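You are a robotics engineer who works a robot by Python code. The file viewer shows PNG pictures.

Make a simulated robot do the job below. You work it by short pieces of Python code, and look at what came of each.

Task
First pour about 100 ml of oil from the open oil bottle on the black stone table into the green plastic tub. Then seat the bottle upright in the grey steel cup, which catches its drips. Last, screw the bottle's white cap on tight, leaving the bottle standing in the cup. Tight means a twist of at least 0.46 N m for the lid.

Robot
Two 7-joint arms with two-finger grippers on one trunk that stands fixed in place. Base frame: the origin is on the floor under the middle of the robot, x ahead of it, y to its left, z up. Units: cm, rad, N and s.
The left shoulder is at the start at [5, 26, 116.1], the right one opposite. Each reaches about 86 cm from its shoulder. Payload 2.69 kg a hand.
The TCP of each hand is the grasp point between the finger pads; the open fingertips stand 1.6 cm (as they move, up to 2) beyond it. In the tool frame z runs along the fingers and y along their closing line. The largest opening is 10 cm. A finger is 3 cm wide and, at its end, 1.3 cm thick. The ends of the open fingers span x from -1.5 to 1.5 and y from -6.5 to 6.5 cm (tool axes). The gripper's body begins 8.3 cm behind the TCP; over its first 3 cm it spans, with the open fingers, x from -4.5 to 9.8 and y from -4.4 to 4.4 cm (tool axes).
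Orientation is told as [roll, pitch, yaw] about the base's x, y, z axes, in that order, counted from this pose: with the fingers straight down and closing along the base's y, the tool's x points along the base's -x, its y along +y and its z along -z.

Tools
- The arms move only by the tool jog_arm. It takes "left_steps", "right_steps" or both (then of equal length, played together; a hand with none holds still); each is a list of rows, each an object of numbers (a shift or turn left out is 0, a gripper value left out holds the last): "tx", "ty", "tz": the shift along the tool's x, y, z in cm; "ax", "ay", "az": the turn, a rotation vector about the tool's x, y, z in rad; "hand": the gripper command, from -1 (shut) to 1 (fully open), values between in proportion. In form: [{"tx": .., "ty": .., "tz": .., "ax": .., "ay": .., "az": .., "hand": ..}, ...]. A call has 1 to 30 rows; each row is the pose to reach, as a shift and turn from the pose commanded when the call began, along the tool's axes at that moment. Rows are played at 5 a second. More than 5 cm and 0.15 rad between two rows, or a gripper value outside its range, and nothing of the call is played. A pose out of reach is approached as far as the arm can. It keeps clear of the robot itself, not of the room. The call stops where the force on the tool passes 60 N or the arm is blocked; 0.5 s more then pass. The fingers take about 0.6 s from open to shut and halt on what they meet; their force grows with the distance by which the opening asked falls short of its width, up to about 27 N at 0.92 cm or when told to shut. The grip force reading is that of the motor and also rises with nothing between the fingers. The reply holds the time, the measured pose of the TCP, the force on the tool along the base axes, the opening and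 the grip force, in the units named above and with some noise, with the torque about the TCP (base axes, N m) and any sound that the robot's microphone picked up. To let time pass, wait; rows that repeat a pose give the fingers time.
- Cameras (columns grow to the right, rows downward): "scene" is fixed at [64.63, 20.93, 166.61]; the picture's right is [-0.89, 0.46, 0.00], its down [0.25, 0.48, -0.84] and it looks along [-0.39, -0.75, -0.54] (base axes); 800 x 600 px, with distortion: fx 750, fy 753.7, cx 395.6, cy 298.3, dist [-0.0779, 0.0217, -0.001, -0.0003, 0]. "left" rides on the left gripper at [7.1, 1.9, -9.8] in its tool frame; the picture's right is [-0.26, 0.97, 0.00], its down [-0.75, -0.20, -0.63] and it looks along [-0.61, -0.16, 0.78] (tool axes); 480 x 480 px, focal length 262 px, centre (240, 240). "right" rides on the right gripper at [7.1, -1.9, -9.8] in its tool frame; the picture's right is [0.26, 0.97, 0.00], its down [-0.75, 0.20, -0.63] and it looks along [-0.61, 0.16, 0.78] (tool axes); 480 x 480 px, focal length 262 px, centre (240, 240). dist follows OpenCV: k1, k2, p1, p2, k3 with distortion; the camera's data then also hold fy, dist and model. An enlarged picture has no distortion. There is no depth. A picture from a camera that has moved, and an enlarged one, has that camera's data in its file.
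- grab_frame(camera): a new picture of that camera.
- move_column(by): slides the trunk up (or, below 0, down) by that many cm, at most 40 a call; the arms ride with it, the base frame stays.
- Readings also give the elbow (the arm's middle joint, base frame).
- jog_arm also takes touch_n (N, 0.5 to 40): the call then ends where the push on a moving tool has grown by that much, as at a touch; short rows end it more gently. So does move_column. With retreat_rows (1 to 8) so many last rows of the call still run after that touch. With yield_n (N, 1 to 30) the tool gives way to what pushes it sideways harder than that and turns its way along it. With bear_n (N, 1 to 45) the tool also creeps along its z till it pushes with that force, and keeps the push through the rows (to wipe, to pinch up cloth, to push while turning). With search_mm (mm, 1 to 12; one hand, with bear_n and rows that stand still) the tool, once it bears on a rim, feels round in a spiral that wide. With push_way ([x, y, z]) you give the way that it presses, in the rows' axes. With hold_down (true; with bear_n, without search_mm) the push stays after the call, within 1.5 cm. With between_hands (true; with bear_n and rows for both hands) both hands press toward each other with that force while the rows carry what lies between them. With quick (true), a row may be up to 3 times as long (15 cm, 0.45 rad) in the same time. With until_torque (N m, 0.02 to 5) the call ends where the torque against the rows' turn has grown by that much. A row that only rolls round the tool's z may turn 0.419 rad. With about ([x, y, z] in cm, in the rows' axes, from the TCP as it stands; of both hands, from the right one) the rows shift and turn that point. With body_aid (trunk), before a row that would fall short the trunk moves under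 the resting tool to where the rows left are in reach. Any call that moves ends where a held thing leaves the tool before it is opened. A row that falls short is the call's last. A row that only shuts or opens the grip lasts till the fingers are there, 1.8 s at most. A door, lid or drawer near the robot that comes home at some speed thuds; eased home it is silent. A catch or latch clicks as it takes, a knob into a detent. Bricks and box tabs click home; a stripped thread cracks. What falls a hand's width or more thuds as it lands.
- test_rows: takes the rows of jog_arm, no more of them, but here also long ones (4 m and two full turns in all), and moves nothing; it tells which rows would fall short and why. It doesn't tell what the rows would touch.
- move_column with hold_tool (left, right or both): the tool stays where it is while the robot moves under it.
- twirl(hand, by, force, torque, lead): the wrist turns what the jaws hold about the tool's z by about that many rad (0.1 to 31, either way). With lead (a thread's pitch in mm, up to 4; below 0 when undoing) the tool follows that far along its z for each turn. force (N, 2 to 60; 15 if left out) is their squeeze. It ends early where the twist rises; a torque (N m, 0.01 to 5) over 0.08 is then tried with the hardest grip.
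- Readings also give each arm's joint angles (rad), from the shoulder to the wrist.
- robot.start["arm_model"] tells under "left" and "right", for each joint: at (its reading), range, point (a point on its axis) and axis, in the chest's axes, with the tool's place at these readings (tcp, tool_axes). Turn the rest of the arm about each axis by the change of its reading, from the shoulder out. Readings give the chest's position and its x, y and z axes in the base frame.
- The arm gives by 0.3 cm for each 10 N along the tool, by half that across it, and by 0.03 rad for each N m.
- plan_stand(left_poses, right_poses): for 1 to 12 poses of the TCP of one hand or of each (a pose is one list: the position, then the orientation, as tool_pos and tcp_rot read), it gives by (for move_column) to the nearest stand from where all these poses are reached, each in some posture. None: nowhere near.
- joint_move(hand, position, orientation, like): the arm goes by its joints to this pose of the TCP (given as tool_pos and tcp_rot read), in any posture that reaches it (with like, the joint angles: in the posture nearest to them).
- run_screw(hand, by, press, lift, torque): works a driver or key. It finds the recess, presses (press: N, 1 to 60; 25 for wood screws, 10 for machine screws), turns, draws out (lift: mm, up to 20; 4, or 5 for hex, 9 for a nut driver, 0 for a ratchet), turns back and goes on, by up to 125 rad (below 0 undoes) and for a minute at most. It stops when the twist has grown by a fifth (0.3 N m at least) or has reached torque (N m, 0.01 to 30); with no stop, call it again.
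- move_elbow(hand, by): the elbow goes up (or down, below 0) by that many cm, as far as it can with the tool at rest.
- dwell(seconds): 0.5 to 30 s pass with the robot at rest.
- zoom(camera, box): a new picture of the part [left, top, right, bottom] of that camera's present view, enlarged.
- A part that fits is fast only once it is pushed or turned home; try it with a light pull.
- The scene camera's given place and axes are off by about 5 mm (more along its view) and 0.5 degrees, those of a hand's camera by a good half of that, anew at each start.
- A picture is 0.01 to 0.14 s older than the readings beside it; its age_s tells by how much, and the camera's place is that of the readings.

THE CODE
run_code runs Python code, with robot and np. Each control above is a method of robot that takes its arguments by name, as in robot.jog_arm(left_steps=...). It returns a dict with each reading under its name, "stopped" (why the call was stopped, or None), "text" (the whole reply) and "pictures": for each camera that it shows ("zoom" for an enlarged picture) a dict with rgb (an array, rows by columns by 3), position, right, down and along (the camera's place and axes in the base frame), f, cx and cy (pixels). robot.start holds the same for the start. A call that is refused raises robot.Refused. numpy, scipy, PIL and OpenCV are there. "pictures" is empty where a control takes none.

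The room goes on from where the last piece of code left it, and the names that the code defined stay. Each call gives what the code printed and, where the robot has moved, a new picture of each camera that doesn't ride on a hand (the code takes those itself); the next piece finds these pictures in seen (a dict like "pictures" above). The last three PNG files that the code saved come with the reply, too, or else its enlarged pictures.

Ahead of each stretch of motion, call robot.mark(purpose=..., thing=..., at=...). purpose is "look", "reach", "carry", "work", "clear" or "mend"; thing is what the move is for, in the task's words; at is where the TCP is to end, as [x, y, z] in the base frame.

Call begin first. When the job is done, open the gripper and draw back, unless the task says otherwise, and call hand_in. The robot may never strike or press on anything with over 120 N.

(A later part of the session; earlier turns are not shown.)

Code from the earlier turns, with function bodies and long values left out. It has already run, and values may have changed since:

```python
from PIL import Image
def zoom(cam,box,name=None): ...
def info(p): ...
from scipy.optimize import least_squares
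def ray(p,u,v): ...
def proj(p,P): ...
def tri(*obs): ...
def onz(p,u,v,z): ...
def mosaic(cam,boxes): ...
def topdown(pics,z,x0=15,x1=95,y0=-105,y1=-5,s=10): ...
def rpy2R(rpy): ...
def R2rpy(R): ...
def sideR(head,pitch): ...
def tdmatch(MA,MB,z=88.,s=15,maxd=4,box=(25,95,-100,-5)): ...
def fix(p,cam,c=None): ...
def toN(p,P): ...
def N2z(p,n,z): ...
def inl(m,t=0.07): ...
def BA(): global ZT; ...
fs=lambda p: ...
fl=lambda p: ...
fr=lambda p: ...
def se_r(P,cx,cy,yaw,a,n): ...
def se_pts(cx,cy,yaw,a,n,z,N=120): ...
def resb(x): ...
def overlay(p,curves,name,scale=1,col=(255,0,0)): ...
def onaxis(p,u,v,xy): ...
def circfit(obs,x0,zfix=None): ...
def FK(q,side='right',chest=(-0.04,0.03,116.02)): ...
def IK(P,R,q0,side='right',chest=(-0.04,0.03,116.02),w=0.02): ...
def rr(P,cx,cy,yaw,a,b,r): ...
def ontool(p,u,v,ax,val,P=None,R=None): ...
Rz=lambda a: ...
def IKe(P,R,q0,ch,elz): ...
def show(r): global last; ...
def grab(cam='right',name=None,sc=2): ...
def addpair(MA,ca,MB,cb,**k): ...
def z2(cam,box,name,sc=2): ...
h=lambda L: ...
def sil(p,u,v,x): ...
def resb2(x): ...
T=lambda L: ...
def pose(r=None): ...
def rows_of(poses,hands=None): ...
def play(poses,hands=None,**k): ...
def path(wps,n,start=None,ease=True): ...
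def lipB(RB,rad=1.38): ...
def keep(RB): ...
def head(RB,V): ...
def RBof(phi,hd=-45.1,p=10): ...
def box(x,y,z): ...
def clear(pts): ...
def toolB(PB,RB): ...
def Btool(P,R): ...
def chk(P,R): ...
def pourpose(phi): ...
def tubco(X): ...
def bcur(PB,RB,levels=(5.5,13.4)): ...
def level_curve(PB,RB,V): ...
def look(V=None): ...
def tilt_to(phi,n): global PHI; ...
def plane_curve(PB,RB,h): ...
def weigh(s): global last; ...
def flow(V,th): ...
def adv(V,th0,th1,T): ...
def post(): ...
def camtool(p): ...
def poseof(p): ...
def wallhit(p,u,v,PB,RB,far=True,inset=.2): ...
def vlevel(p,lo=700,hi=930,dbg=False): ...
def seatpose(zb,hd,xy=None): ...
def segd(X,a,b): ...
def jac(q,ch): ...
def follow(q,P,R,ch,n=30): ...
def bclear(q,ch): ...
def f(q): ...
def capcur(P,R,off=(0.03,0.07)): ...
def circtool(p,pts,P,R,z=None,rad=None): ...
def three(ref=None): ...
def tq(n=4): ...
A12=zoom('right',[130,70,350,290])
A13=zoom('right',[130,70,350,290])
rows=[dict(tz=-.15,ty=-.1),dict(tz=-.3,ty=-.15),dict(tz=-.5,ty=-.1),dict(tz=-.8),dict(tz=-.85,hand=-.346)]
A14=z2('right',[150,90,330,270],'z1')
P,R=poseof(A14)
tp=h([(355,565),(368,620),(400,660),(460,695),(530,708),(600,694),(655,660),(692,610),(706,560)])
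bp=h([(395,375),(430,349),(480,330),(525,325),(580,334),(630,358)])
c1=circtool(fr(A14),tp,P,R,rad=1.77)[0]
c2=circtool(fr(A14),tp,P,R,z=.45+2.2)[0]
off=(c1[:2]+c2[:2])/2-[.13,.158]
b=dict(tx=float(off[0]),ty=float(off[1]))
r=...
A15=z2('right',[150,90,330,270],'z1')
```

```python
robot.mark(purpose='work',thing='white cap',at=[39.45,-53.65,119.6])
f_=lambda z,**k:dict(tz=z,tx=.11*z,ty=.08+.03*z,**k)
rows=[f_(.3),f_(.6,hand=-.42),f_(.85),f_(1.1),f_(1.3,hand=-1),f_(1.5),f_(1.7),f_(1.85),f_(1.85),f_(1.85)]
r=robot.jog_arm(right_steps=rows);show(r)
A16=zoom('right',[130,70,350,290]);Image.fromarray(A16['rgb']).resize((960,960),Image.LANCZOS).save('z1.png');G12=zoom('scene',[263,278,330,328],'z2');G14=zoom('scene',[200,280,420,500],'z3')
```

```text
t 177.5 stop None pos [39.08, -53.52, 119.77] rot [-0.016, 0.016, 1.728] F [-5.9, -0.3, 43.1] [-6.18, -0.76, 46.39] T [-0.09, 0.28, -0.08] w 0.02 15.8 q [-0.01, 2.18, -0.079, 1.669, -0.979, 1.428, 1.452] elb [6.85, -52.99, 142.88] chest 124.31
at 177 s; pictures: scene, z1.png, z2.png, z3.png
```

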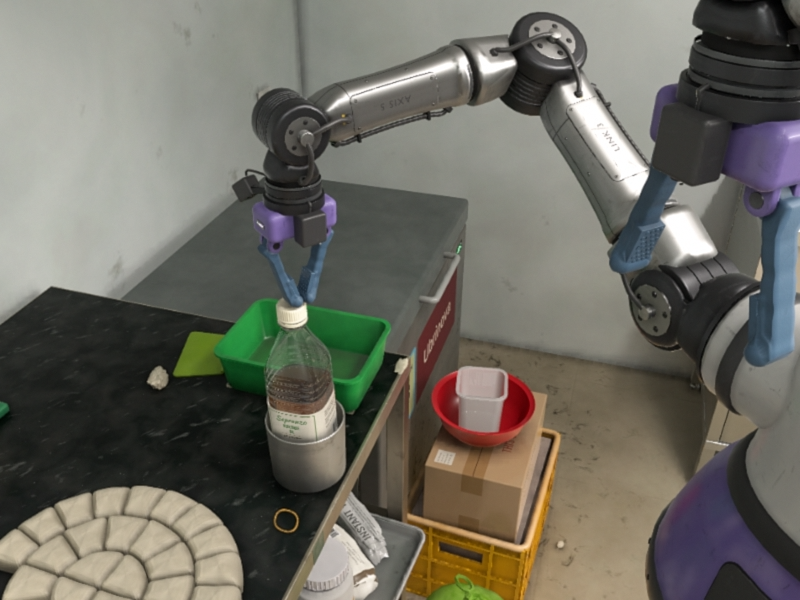

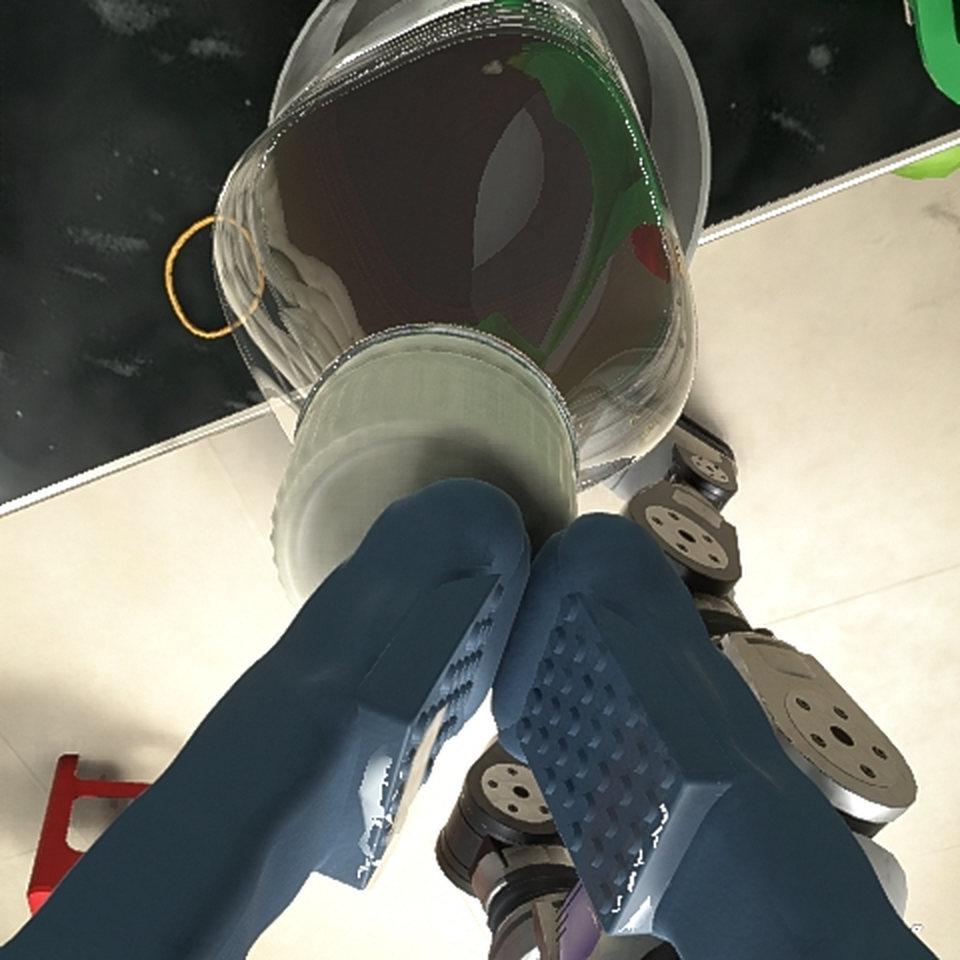

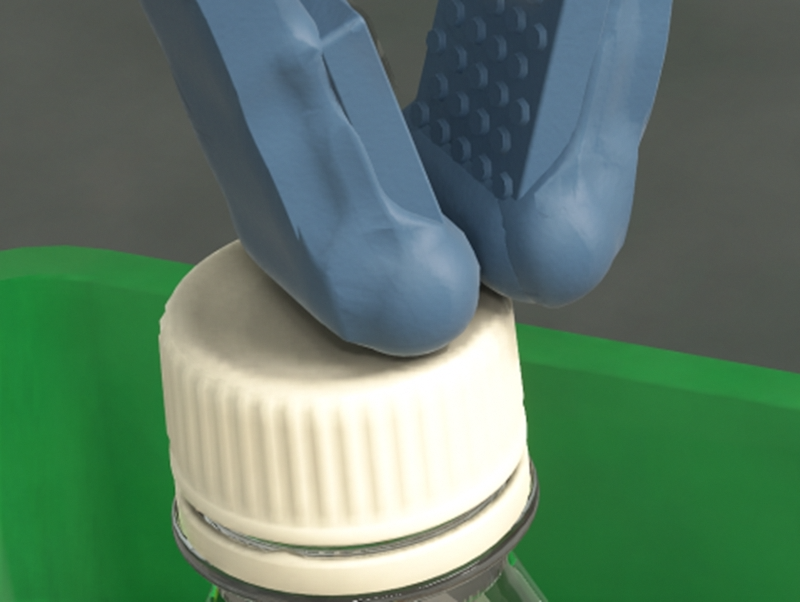

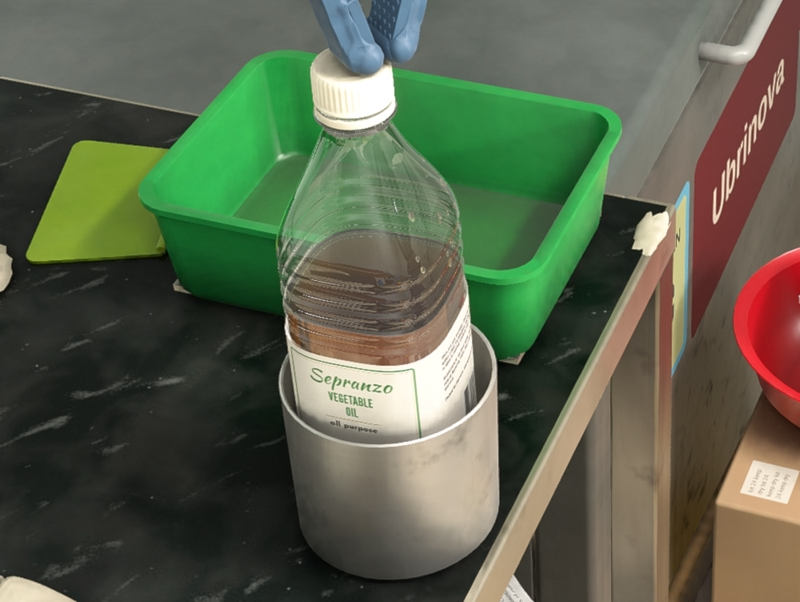

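```python
robot.mark(purpose='mend',thing='white cap',at=[39.45,-53.65,119.9])
rows=[dict(tz=-.7,tx=-.05),dict(tz=-1.5,tx=-.1),dict(tz=-2.1,tx=-.15,ty=.05),dict(tz=-2.4,tx=-.2,ty=.1),dict(tz=-2.65,tx=-.2,ty=.1),dict(tz=-2.9,tx=-.2,ty=0),dict(tz=-3.25,tx=-.2,ty=-.135),dict(tz=-3.3,tx=-.2,ty=-.135,hand=-.51)]
r=robot.jog_arm(right_steps=rows);show(r)
r=robot.dwell(seconds=.5);show(r)
A14=z2('right',[150,90,330,270],'z1');P,R=poseof(A14);print(P)
G12=zoom('scene',[263,278,330,328],'z2');G13=zoom('scene',[200,280,420,500],'z3')
```

```text
t 178.9 stop stopped in row 6 (right hand): the held thing left the tool; the commanded pose is now the measured one pos [39.3, -53.57, 120.12] rot [-0.002, 0.002, 1.731] F [0.5, 0.1, -0.1] None T [0.0, -0.03, 0.03] w 0.02 3.9 q [-0.01, 2.192, -0.068, 1.658, -0.956, 1.452, 1.442] elb [7.47, -52.93, 143.0] chest 124.14
t 179.4 stop None pos [39.29, -53.56, 120.17] rot [-0.002, 0.001, 1.731] F [-0.1, 0.1, 0.4] [0.26, 0.11, 0.12] T [-0.01, 0.01, 0.01] w 0.02 3.7 q [-0.01, 2.192, -0.068, 1.658, -0.955, 1.452, 1.442] elb [7.47, -52.93, 143.0] chest 124.15
[ 39.383 -53.716 120.188]
at 179 s; pictures: scene, z1.png, z2.png, z3.png
```

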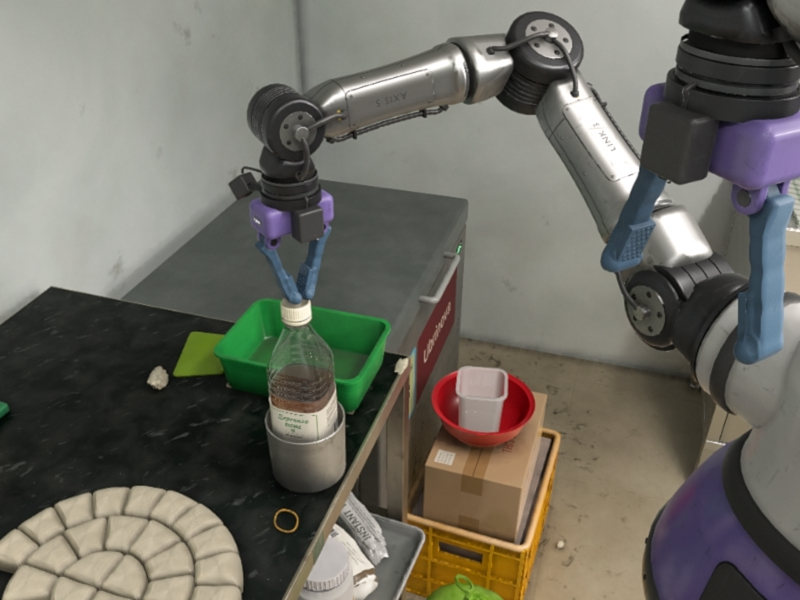

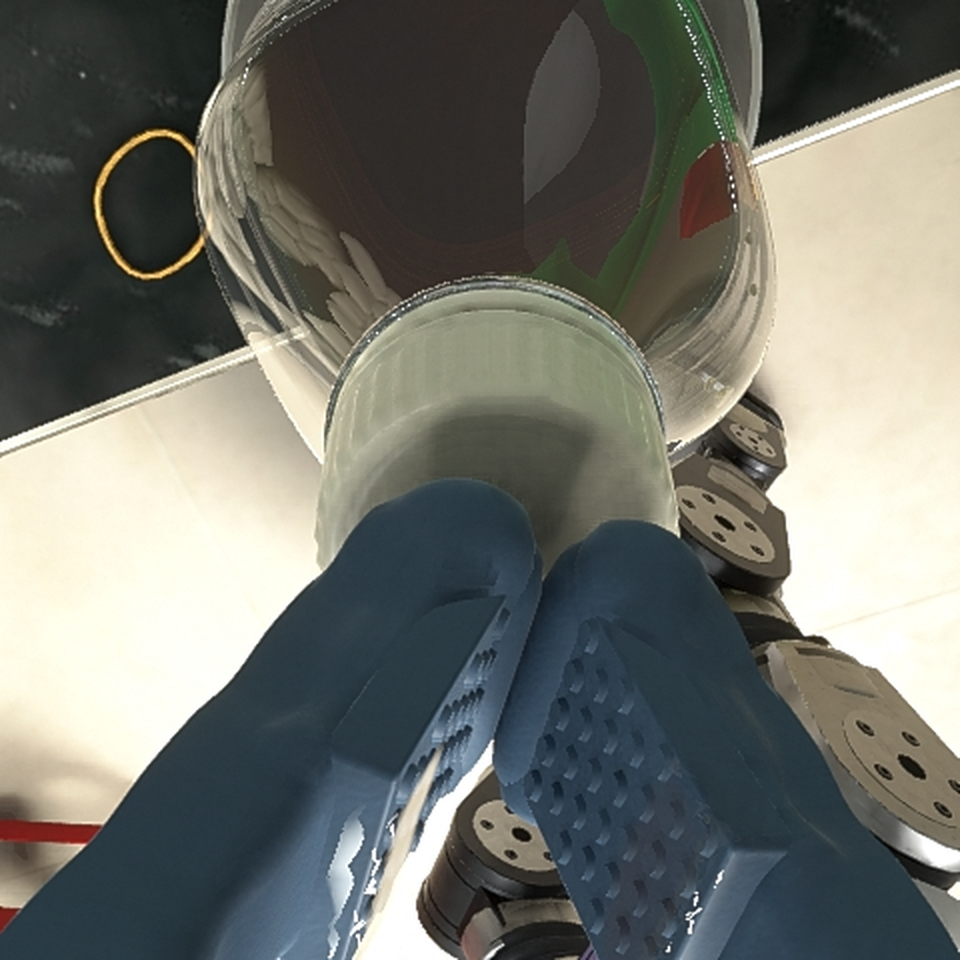

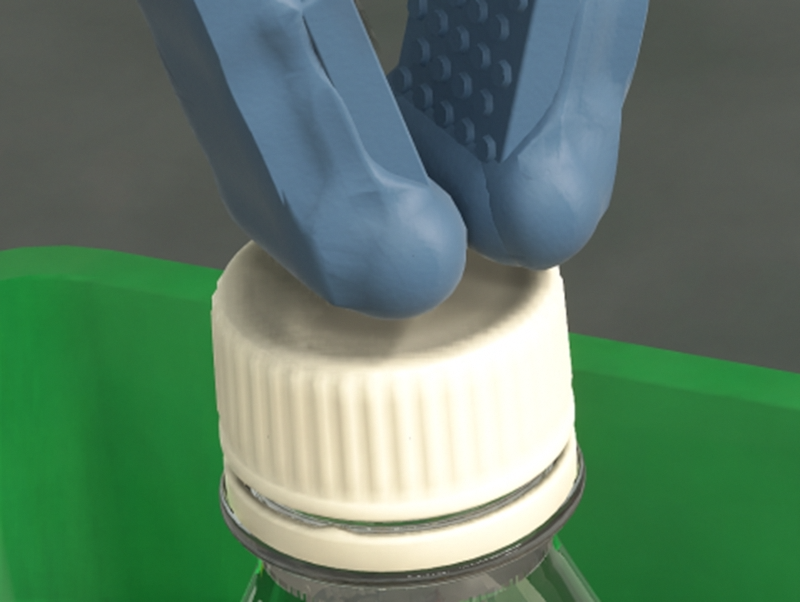

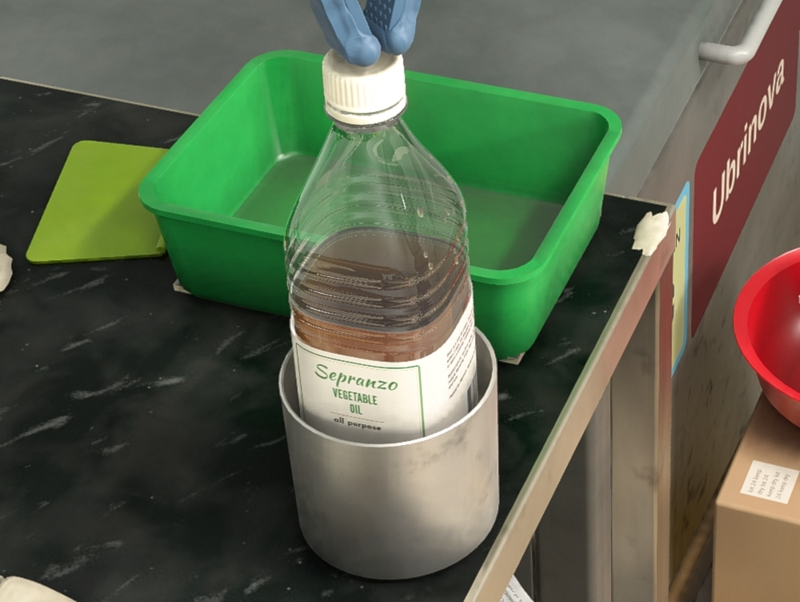

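```python
def cfix(p,pts,z,rad):
    P,R=poseof(p);s=least_squares(lambda x:[np.linalg.norm(ontool(fr(p),u,v,2,z,P,R)[:2]-x)-rad for u,v in pts],[0,0]);return s.x,s.fun.std()
bp=h([(360,362),(400,330),(450,313),(495,309),(550,319),(600,345)])
fl_=h([(325,420),(340,370),(380,320),(440,284),(497,274),(560,286),(620,325),(655,380),(665,430)])
dz=120.18-118.275
print(cfix(A14,bp,2.05+dz,1.826),cfix(A14,fl_,2.65+dz,1.89),circtool(fr(A14),fl_,P,R,rad=1.89))
off=(cfix(A14,bp,2.05+dz,1.826)[0]+cfix(A14,fl_,2.65+dz,1.89)[0])/2-[.135,.158];print(off)
if np.abs(off).max()<.5:
    ox,oy=map(float,off)
    def prow(z):
        L=max(0,z-.25)*19
        return dict(tx=ox+.0065*L,ty=oy,tz=z,ax=-.002-.00033*L,ay=-.001-.00035*L)
    rows=[dict(prow(-.15),hand=-.51),prow(-.15),prow(0)]+[prow(z) for z in(.3,.7,1.1,1.5,1.8,1.8,1.8)]
    r=robot.jog_arm(right_steps=rows);show(r)
A16=zoom('right',[130,70,350,290]);Image.fromarray(A16['rgb']).resize((960,960),Image.LANCZOS).save('z1.png');G12=zoom('scene',[263,278,330,328],'z2')
```

```text
(array([ 0.291, -0.179]), np.float64(0.006652700623620131)) (array([ 0.361, -0.121]), np.float64(0.013928943314724192)) (array([ 0.3  , -0.101,  4.774]), np.float64(0.008))
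[ 0.191 -0.308]
t 181.5 stop None pos [39.65, -53.76, 119.81] rot [0.0, -0.004, 1.73] F [-0.6, -0.1, 28.7] [-0.67, -0.12, 27.59] T [-0.04, 0.15, -0.04] w 2.44 0.1 q [-0.047, 2.187, -0.052, 1.63, -0.951, 1.449, 1.428] elb [8.05, -52.9, 143.1] chest 124.13
at 182 s; pictures: scene, z1.png, z2.png
```

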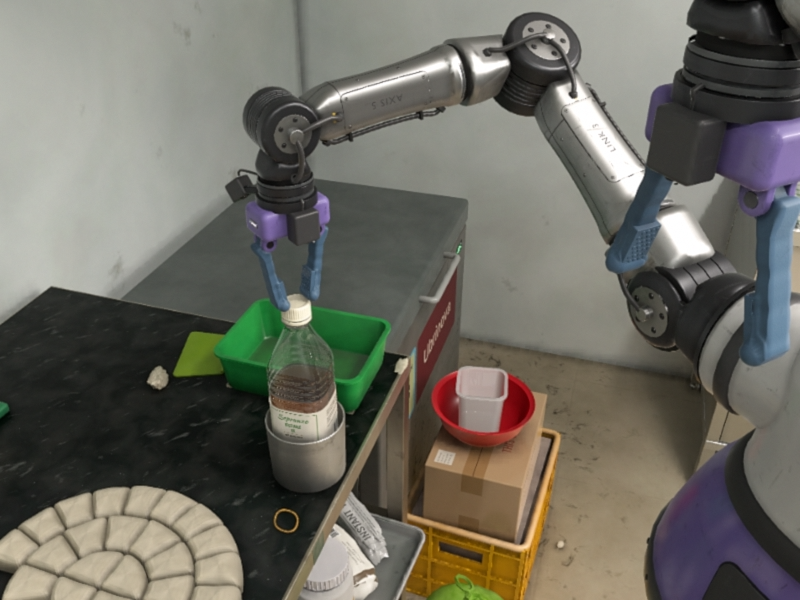

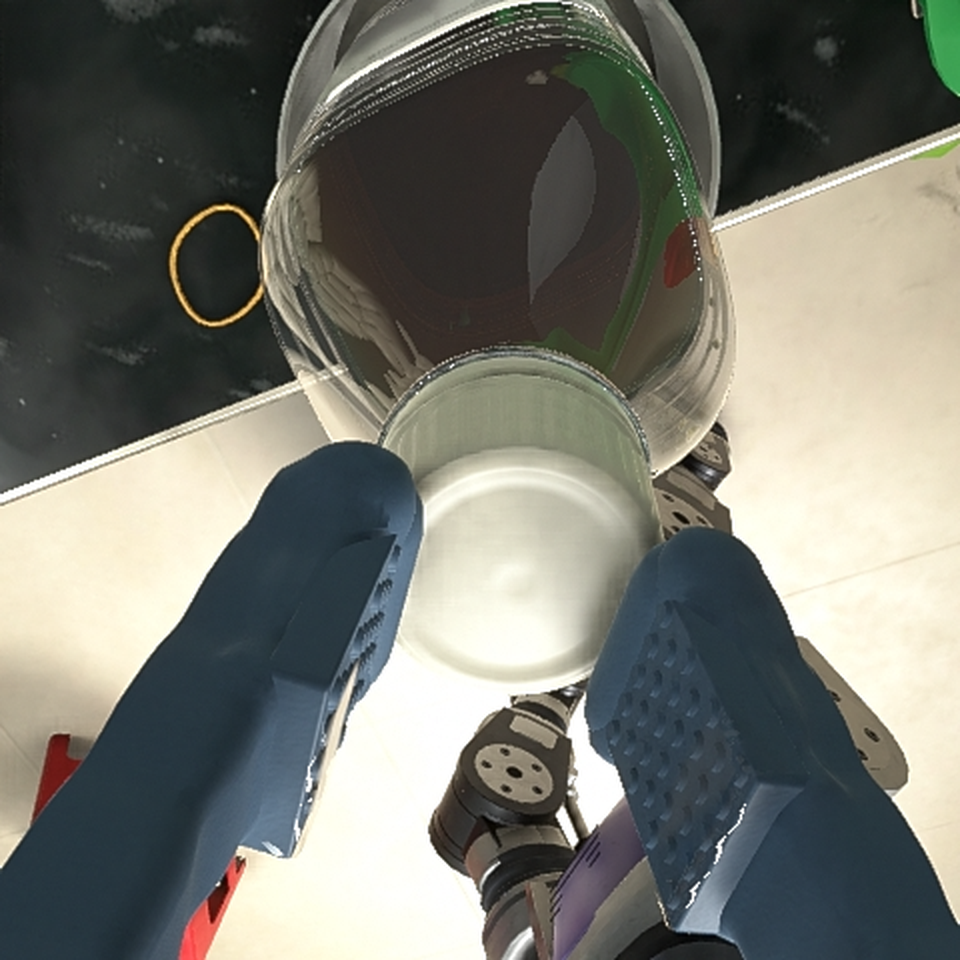

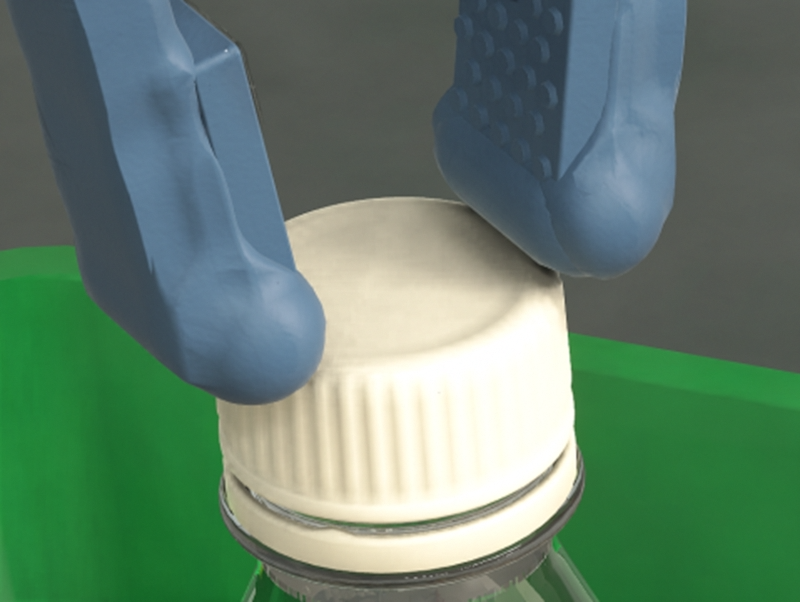

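```python
g_=lambda s:dict(tx=.14*s,ty=.05*s,tz=1.15*s,ax=-.003*s,ay=-.007*s)
r=robot.jog_arm(right_steps=[g_(s) for s in(.3,.65,.9,1,1,1)]);show(r)
A17=zoom('right',[130,70,350,290]);G15=zoom('scene',[263,278,330,328]);G16=zoom('scene',[240,380,373,480])
if r['stopped'] is None and 43<r['right_mean force'][2]<55 and r['right_gripper_width']>2:
    r=robot.jog_arm(right_steps=[dict(az=float(a)) for a in np.arange(.04,.33,.04)],until_torque=.58);show(r)
print([l for l in r['text'].split('\n') if not l.startswith(('left_','right_','clock','trunk','chest'))])
A18=zoom('right',[130,70,350,290]);G17=zoom('scene',[263,278,330,328]);G18=zoom('scene',[240,380,373,480])
Image.fromarray(np.hstack([A17['rgb'],A18['rgb']])).resize((1920,960),Image.LANCZOS).save('z1.png')
Image.fromarray(np.hstack([G15['rgb'],G17['rgb']])).save('z2.png');Image.fromarray(np.hstack([G16['rgb'],G18['rgb']])).save('z3.png')
```

```text
t 182.8 stop None pos [39.62, -53.71, 119.79] rot [-0.001, -0.002, 1.73] F [-0.3, -0.9, 46.4] [-0.12, -1.94, 47.75] T [-0.15, 0.26, -0.01] w 2.35 0.1 q [-0.052, 2.185, -0.052, 1.627, -0.953, 1.445, 1.424] elb [7.75, -52.83, 142.73] chest 124.1
t 186.5 stop None pos [39.54, -53.62, 119.95] rot [0.0, -0.008, 1.428] F [-1.5, -1.5, 48.5] None T [-0.03, 0.2, 0.56] w 2.35 0.0 q [-0.056, 2.232, -0.096, 1.627, -0.901, 1.405, 1.696] elb [8.13, -52.16, 144.08] chest 124.1
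["right joints allow a turn about the tool's z of: [1.571, -4.887]"]
at 186 s; pictures: scene, z1.png, z2.png, z3.png
```

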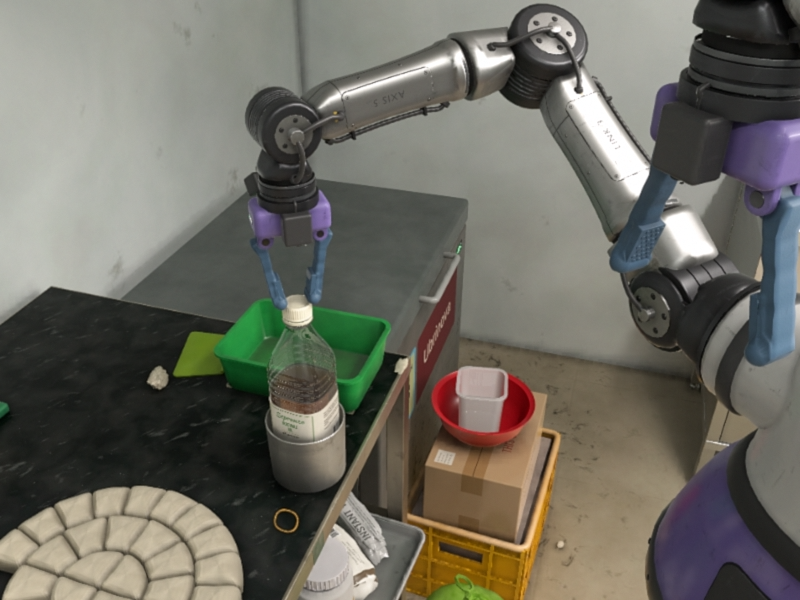

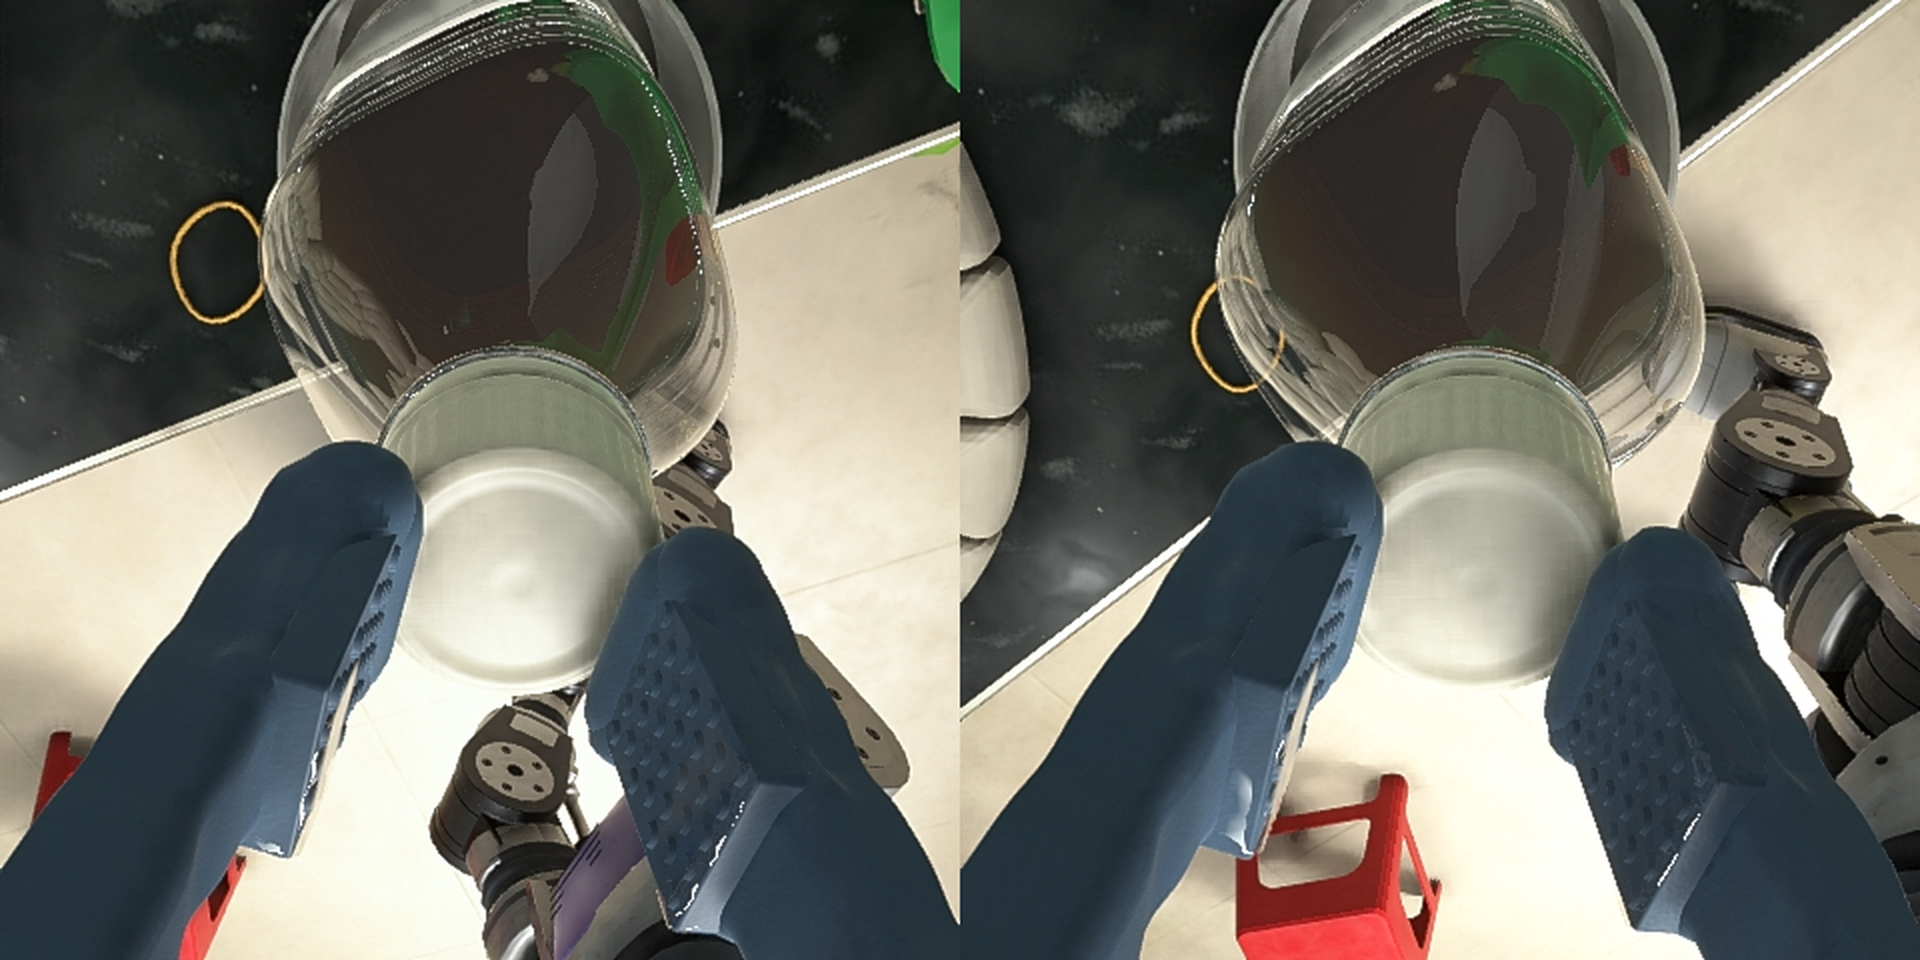

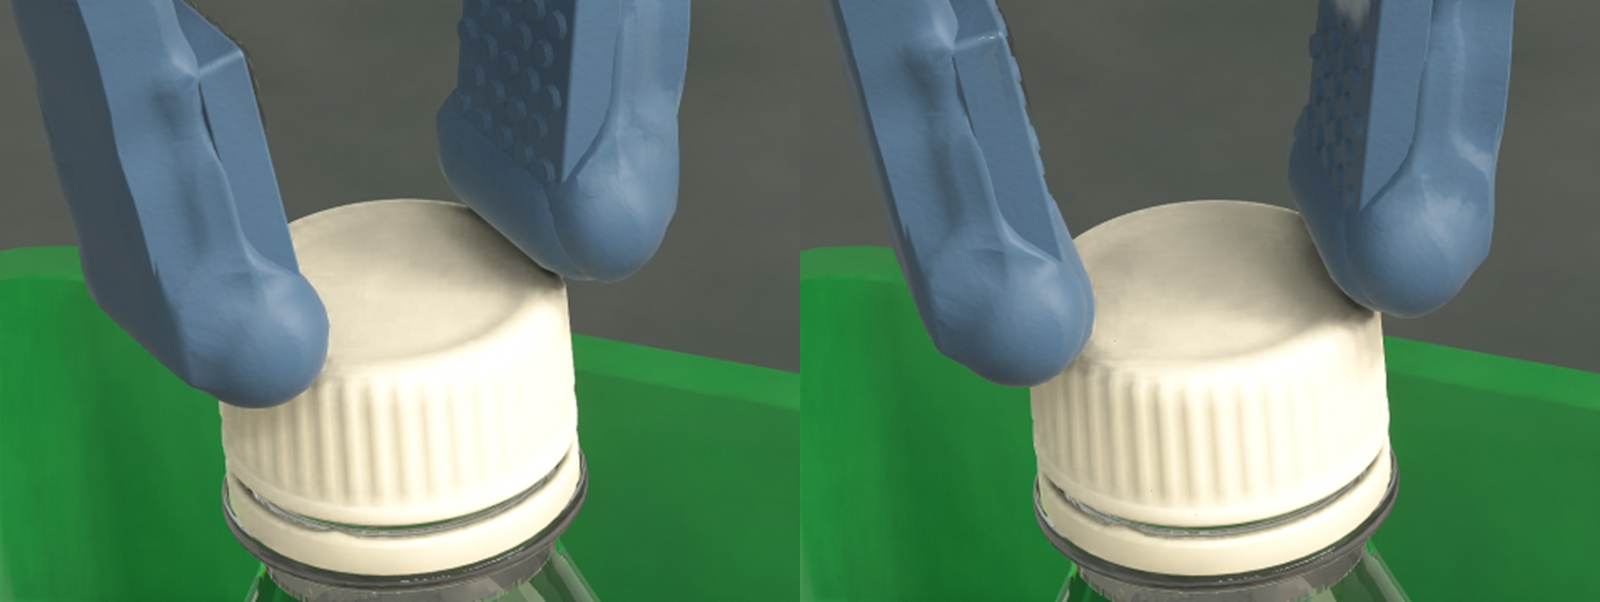

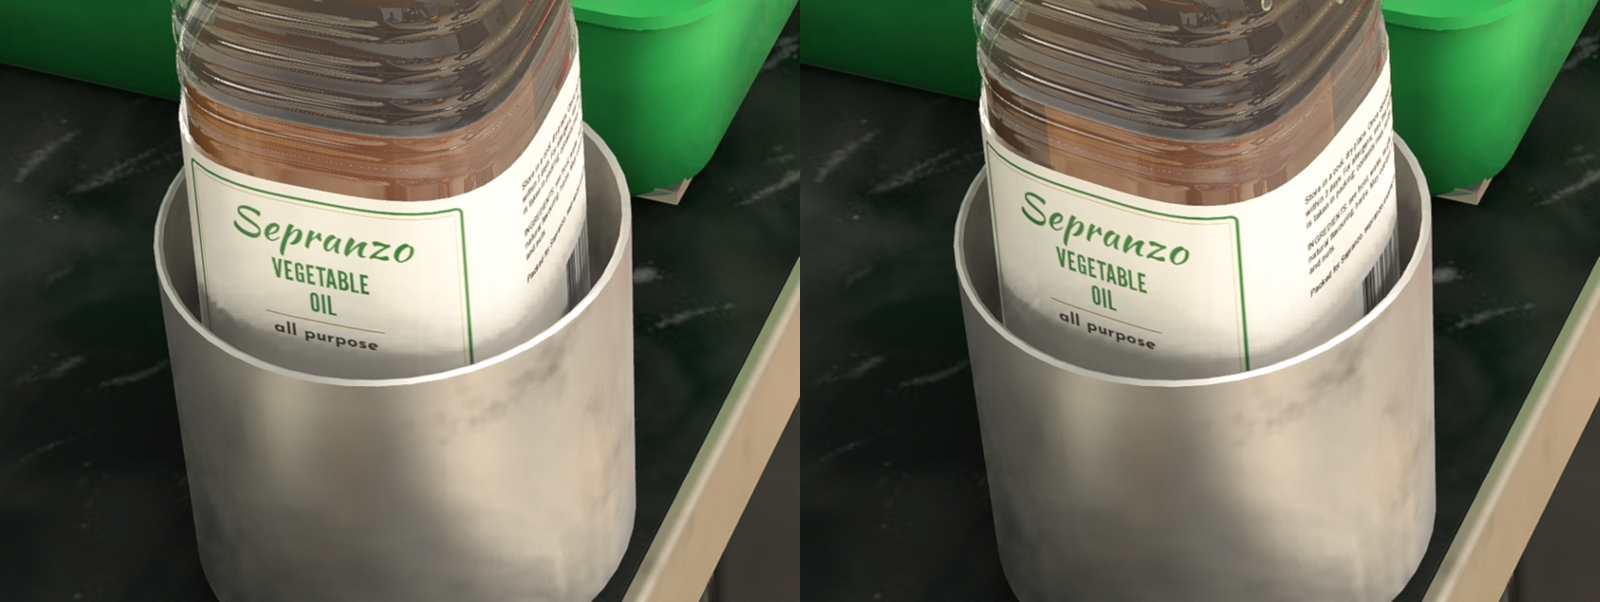

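```python
robot.mark(purpose='work',thing='white cap',at=[39.55,-53.65,119.9])
b=dict(tx=.12,ty=.08,tz=.27,ay=-.001)
r=robot.jog_arm(right_steps=[dict(b,az=a) for a in(.02,.05,.08,.11)]);show(r)
print([l for l in r['text'].split('\n') if not l.startswith(('left_','right_','clock','trunk','chest'))])
A19=zoom('right',[130,70,350,290]);G19=zoom('scene',[263,278,330,328]);G20=zoom('scene',[240,380,373,480])
Image.fromarray(np.hstack([A18['rgb'],A19['rgb']])).resize((1920,960),Image.LANCZOS).save('z1.png')
Image.fromarray(np.hstack([G19['rgb'],G20['rgb']])).save('z2.png')
```

```text
t 187.5 stop None pos [39.46, -53.66, 119.96] rot [-0.005, -0.005, 1.328] F [-0.1, 0.5, 54.6] None T [0.04, 0.33, 0.61] w 2.35 0.0 q [-0.058, 2.246, -0.113, 1.627, -0.885, 1.389, 1.784] elb [8.3, -51.6, 144.27] chest 124.24
["right joints allow a turn about the tool's z of: [1.396, -4.887]"]
at 187 s; pictures: scene, z1.png, z2.png
```

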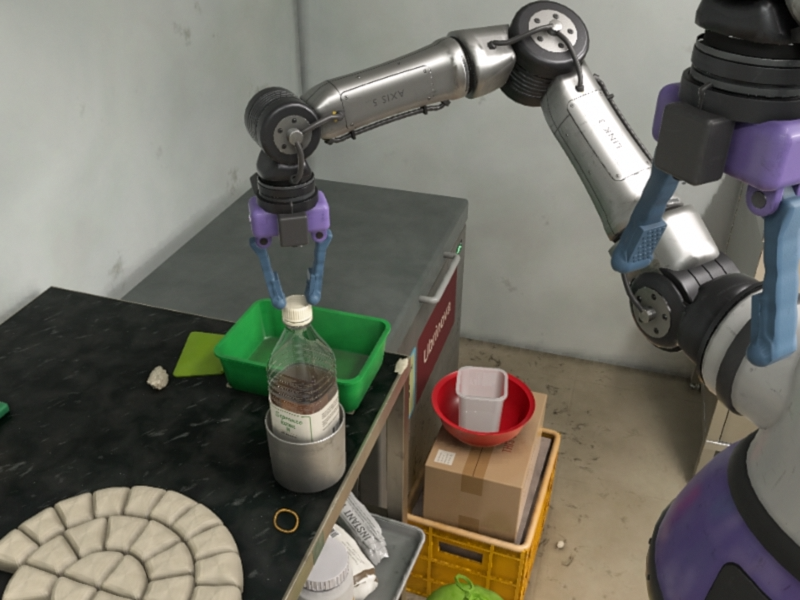

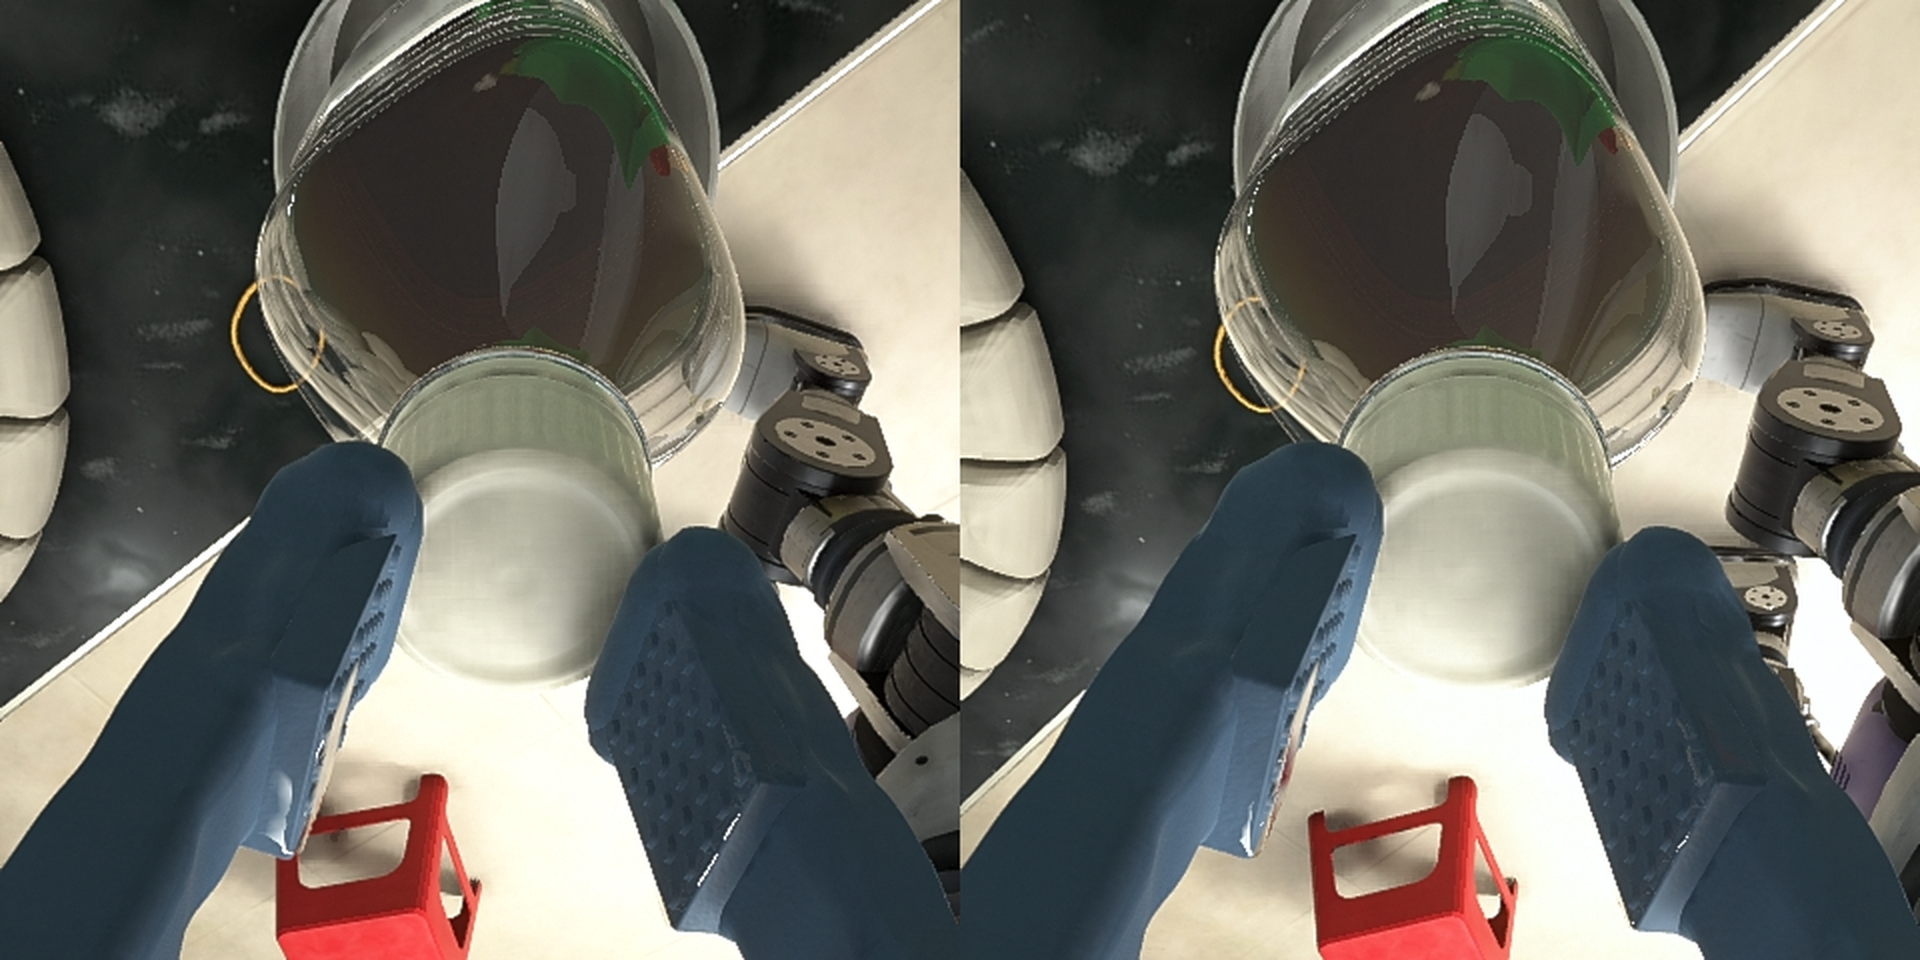

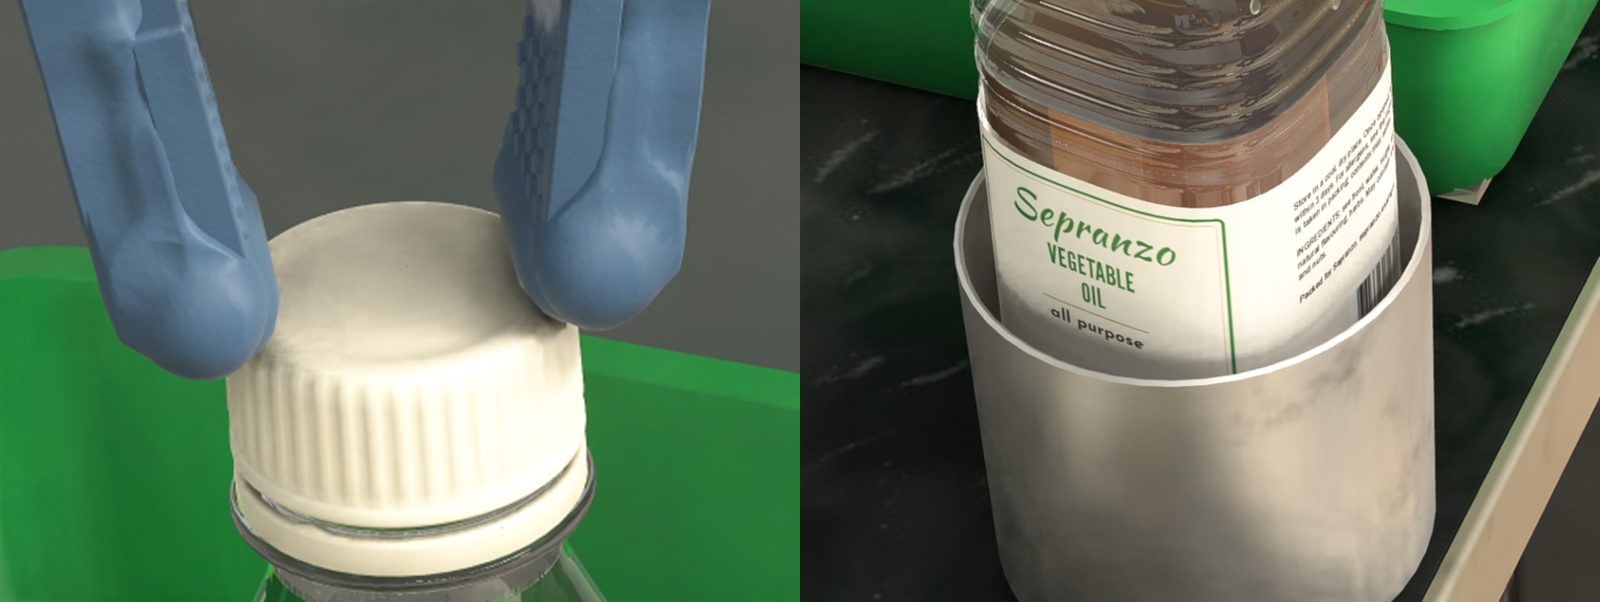

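```python
robot.mark(purpose='clear',thing='white cap',at=[35.2,-50.5,133.])
u_=lambda s:dict(tx=-.42*s,ty=-.1*s,tz=-2.9*s,ax=.012*s,ay=.018*s,az=-.015*s)
e_=u_(1)
rows=[u_(s) for s in(.25,.55,.85,1)]+[dict(e_,tz=-3.6),dict(e_,tz=-5.2),dict(e_,tz=-7.6,ty=.4,tx=-.6,hand=1),dict(e_,tz=-10.3,ty=1.6,tx=-1.1),dict(e_,tz=-12.8,ty=3,tx=-1.6),dict(e_,tz=-14.8,ty=4.2,tx=-2.1),dict(e_,tz=-16,ty=5,tx=-2.4)]
t=robot.test_rows(right_steps=rows)['text'];print(t)
if t.startswith('every'):
    r=robot.jog_arm(right_steps=rows);show(r)
    print([l for l in r['text'].split('\n') if not l.startswith(('left_','right_','clock','trunk','chest'))])
    E1=zoom('scene',[110,270,450,550],'z1');E2=zoom('scene',[263,278,330,328],'z2');E3=grab('right','z3')
```

```text
every row is in reach
t 190.1 stop None pos [35.35, -50.76, 133.07] rot [0.002, 0.003, 1.32] F [0.1, -0.2, -1.0] None T [0.05, 0.01, 0.0] w 9.94 0.1 q [0.129, 2.354, 0.014, 1.562, -0.789, 1.719, 1.826] elb [3.92, -49.08, 147.5] chest 124.06
["right joints allow a turn about the tool's z of: [1.222, -5.061]"]
at 190 s; pictures: scene, z1.png, z2.png, z3.png
```

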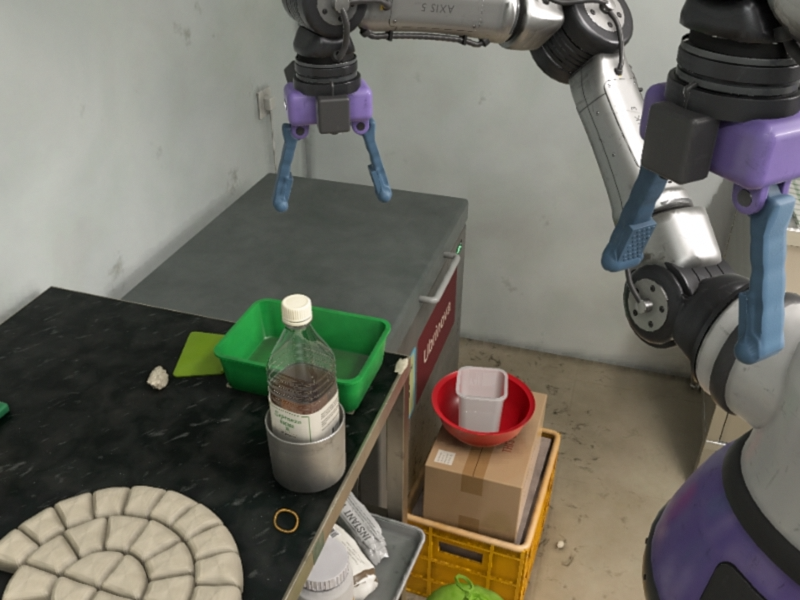

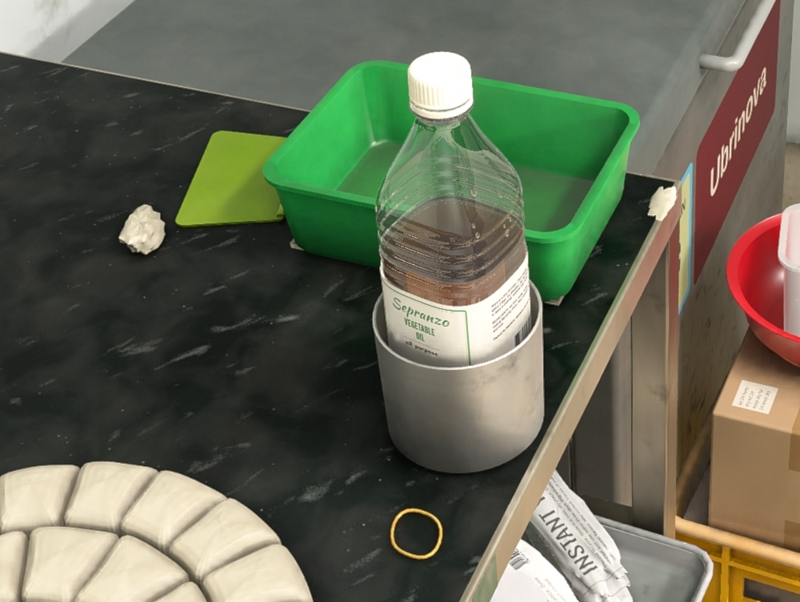

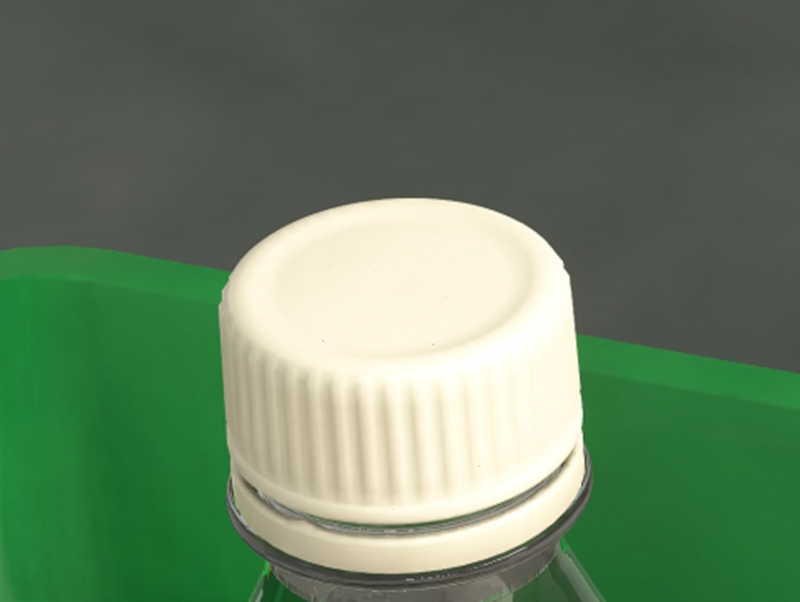

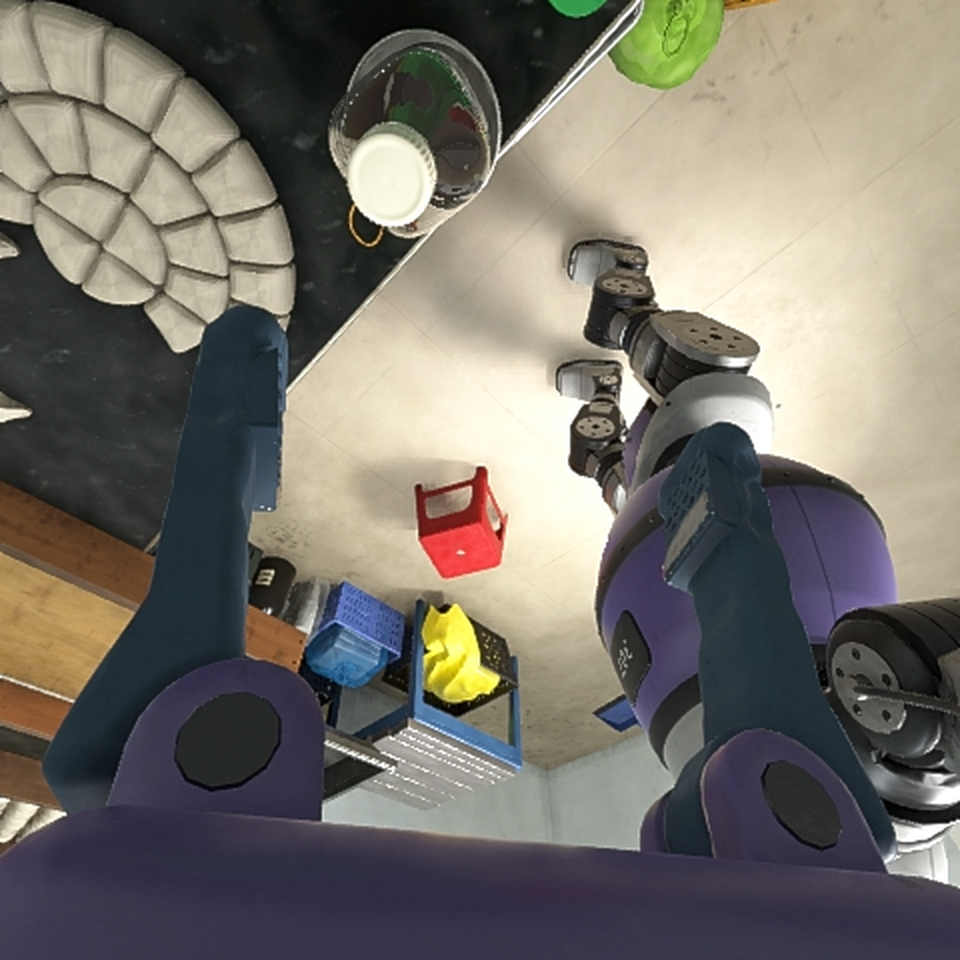

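Request:
hand_in()

```text
Handed in.
```

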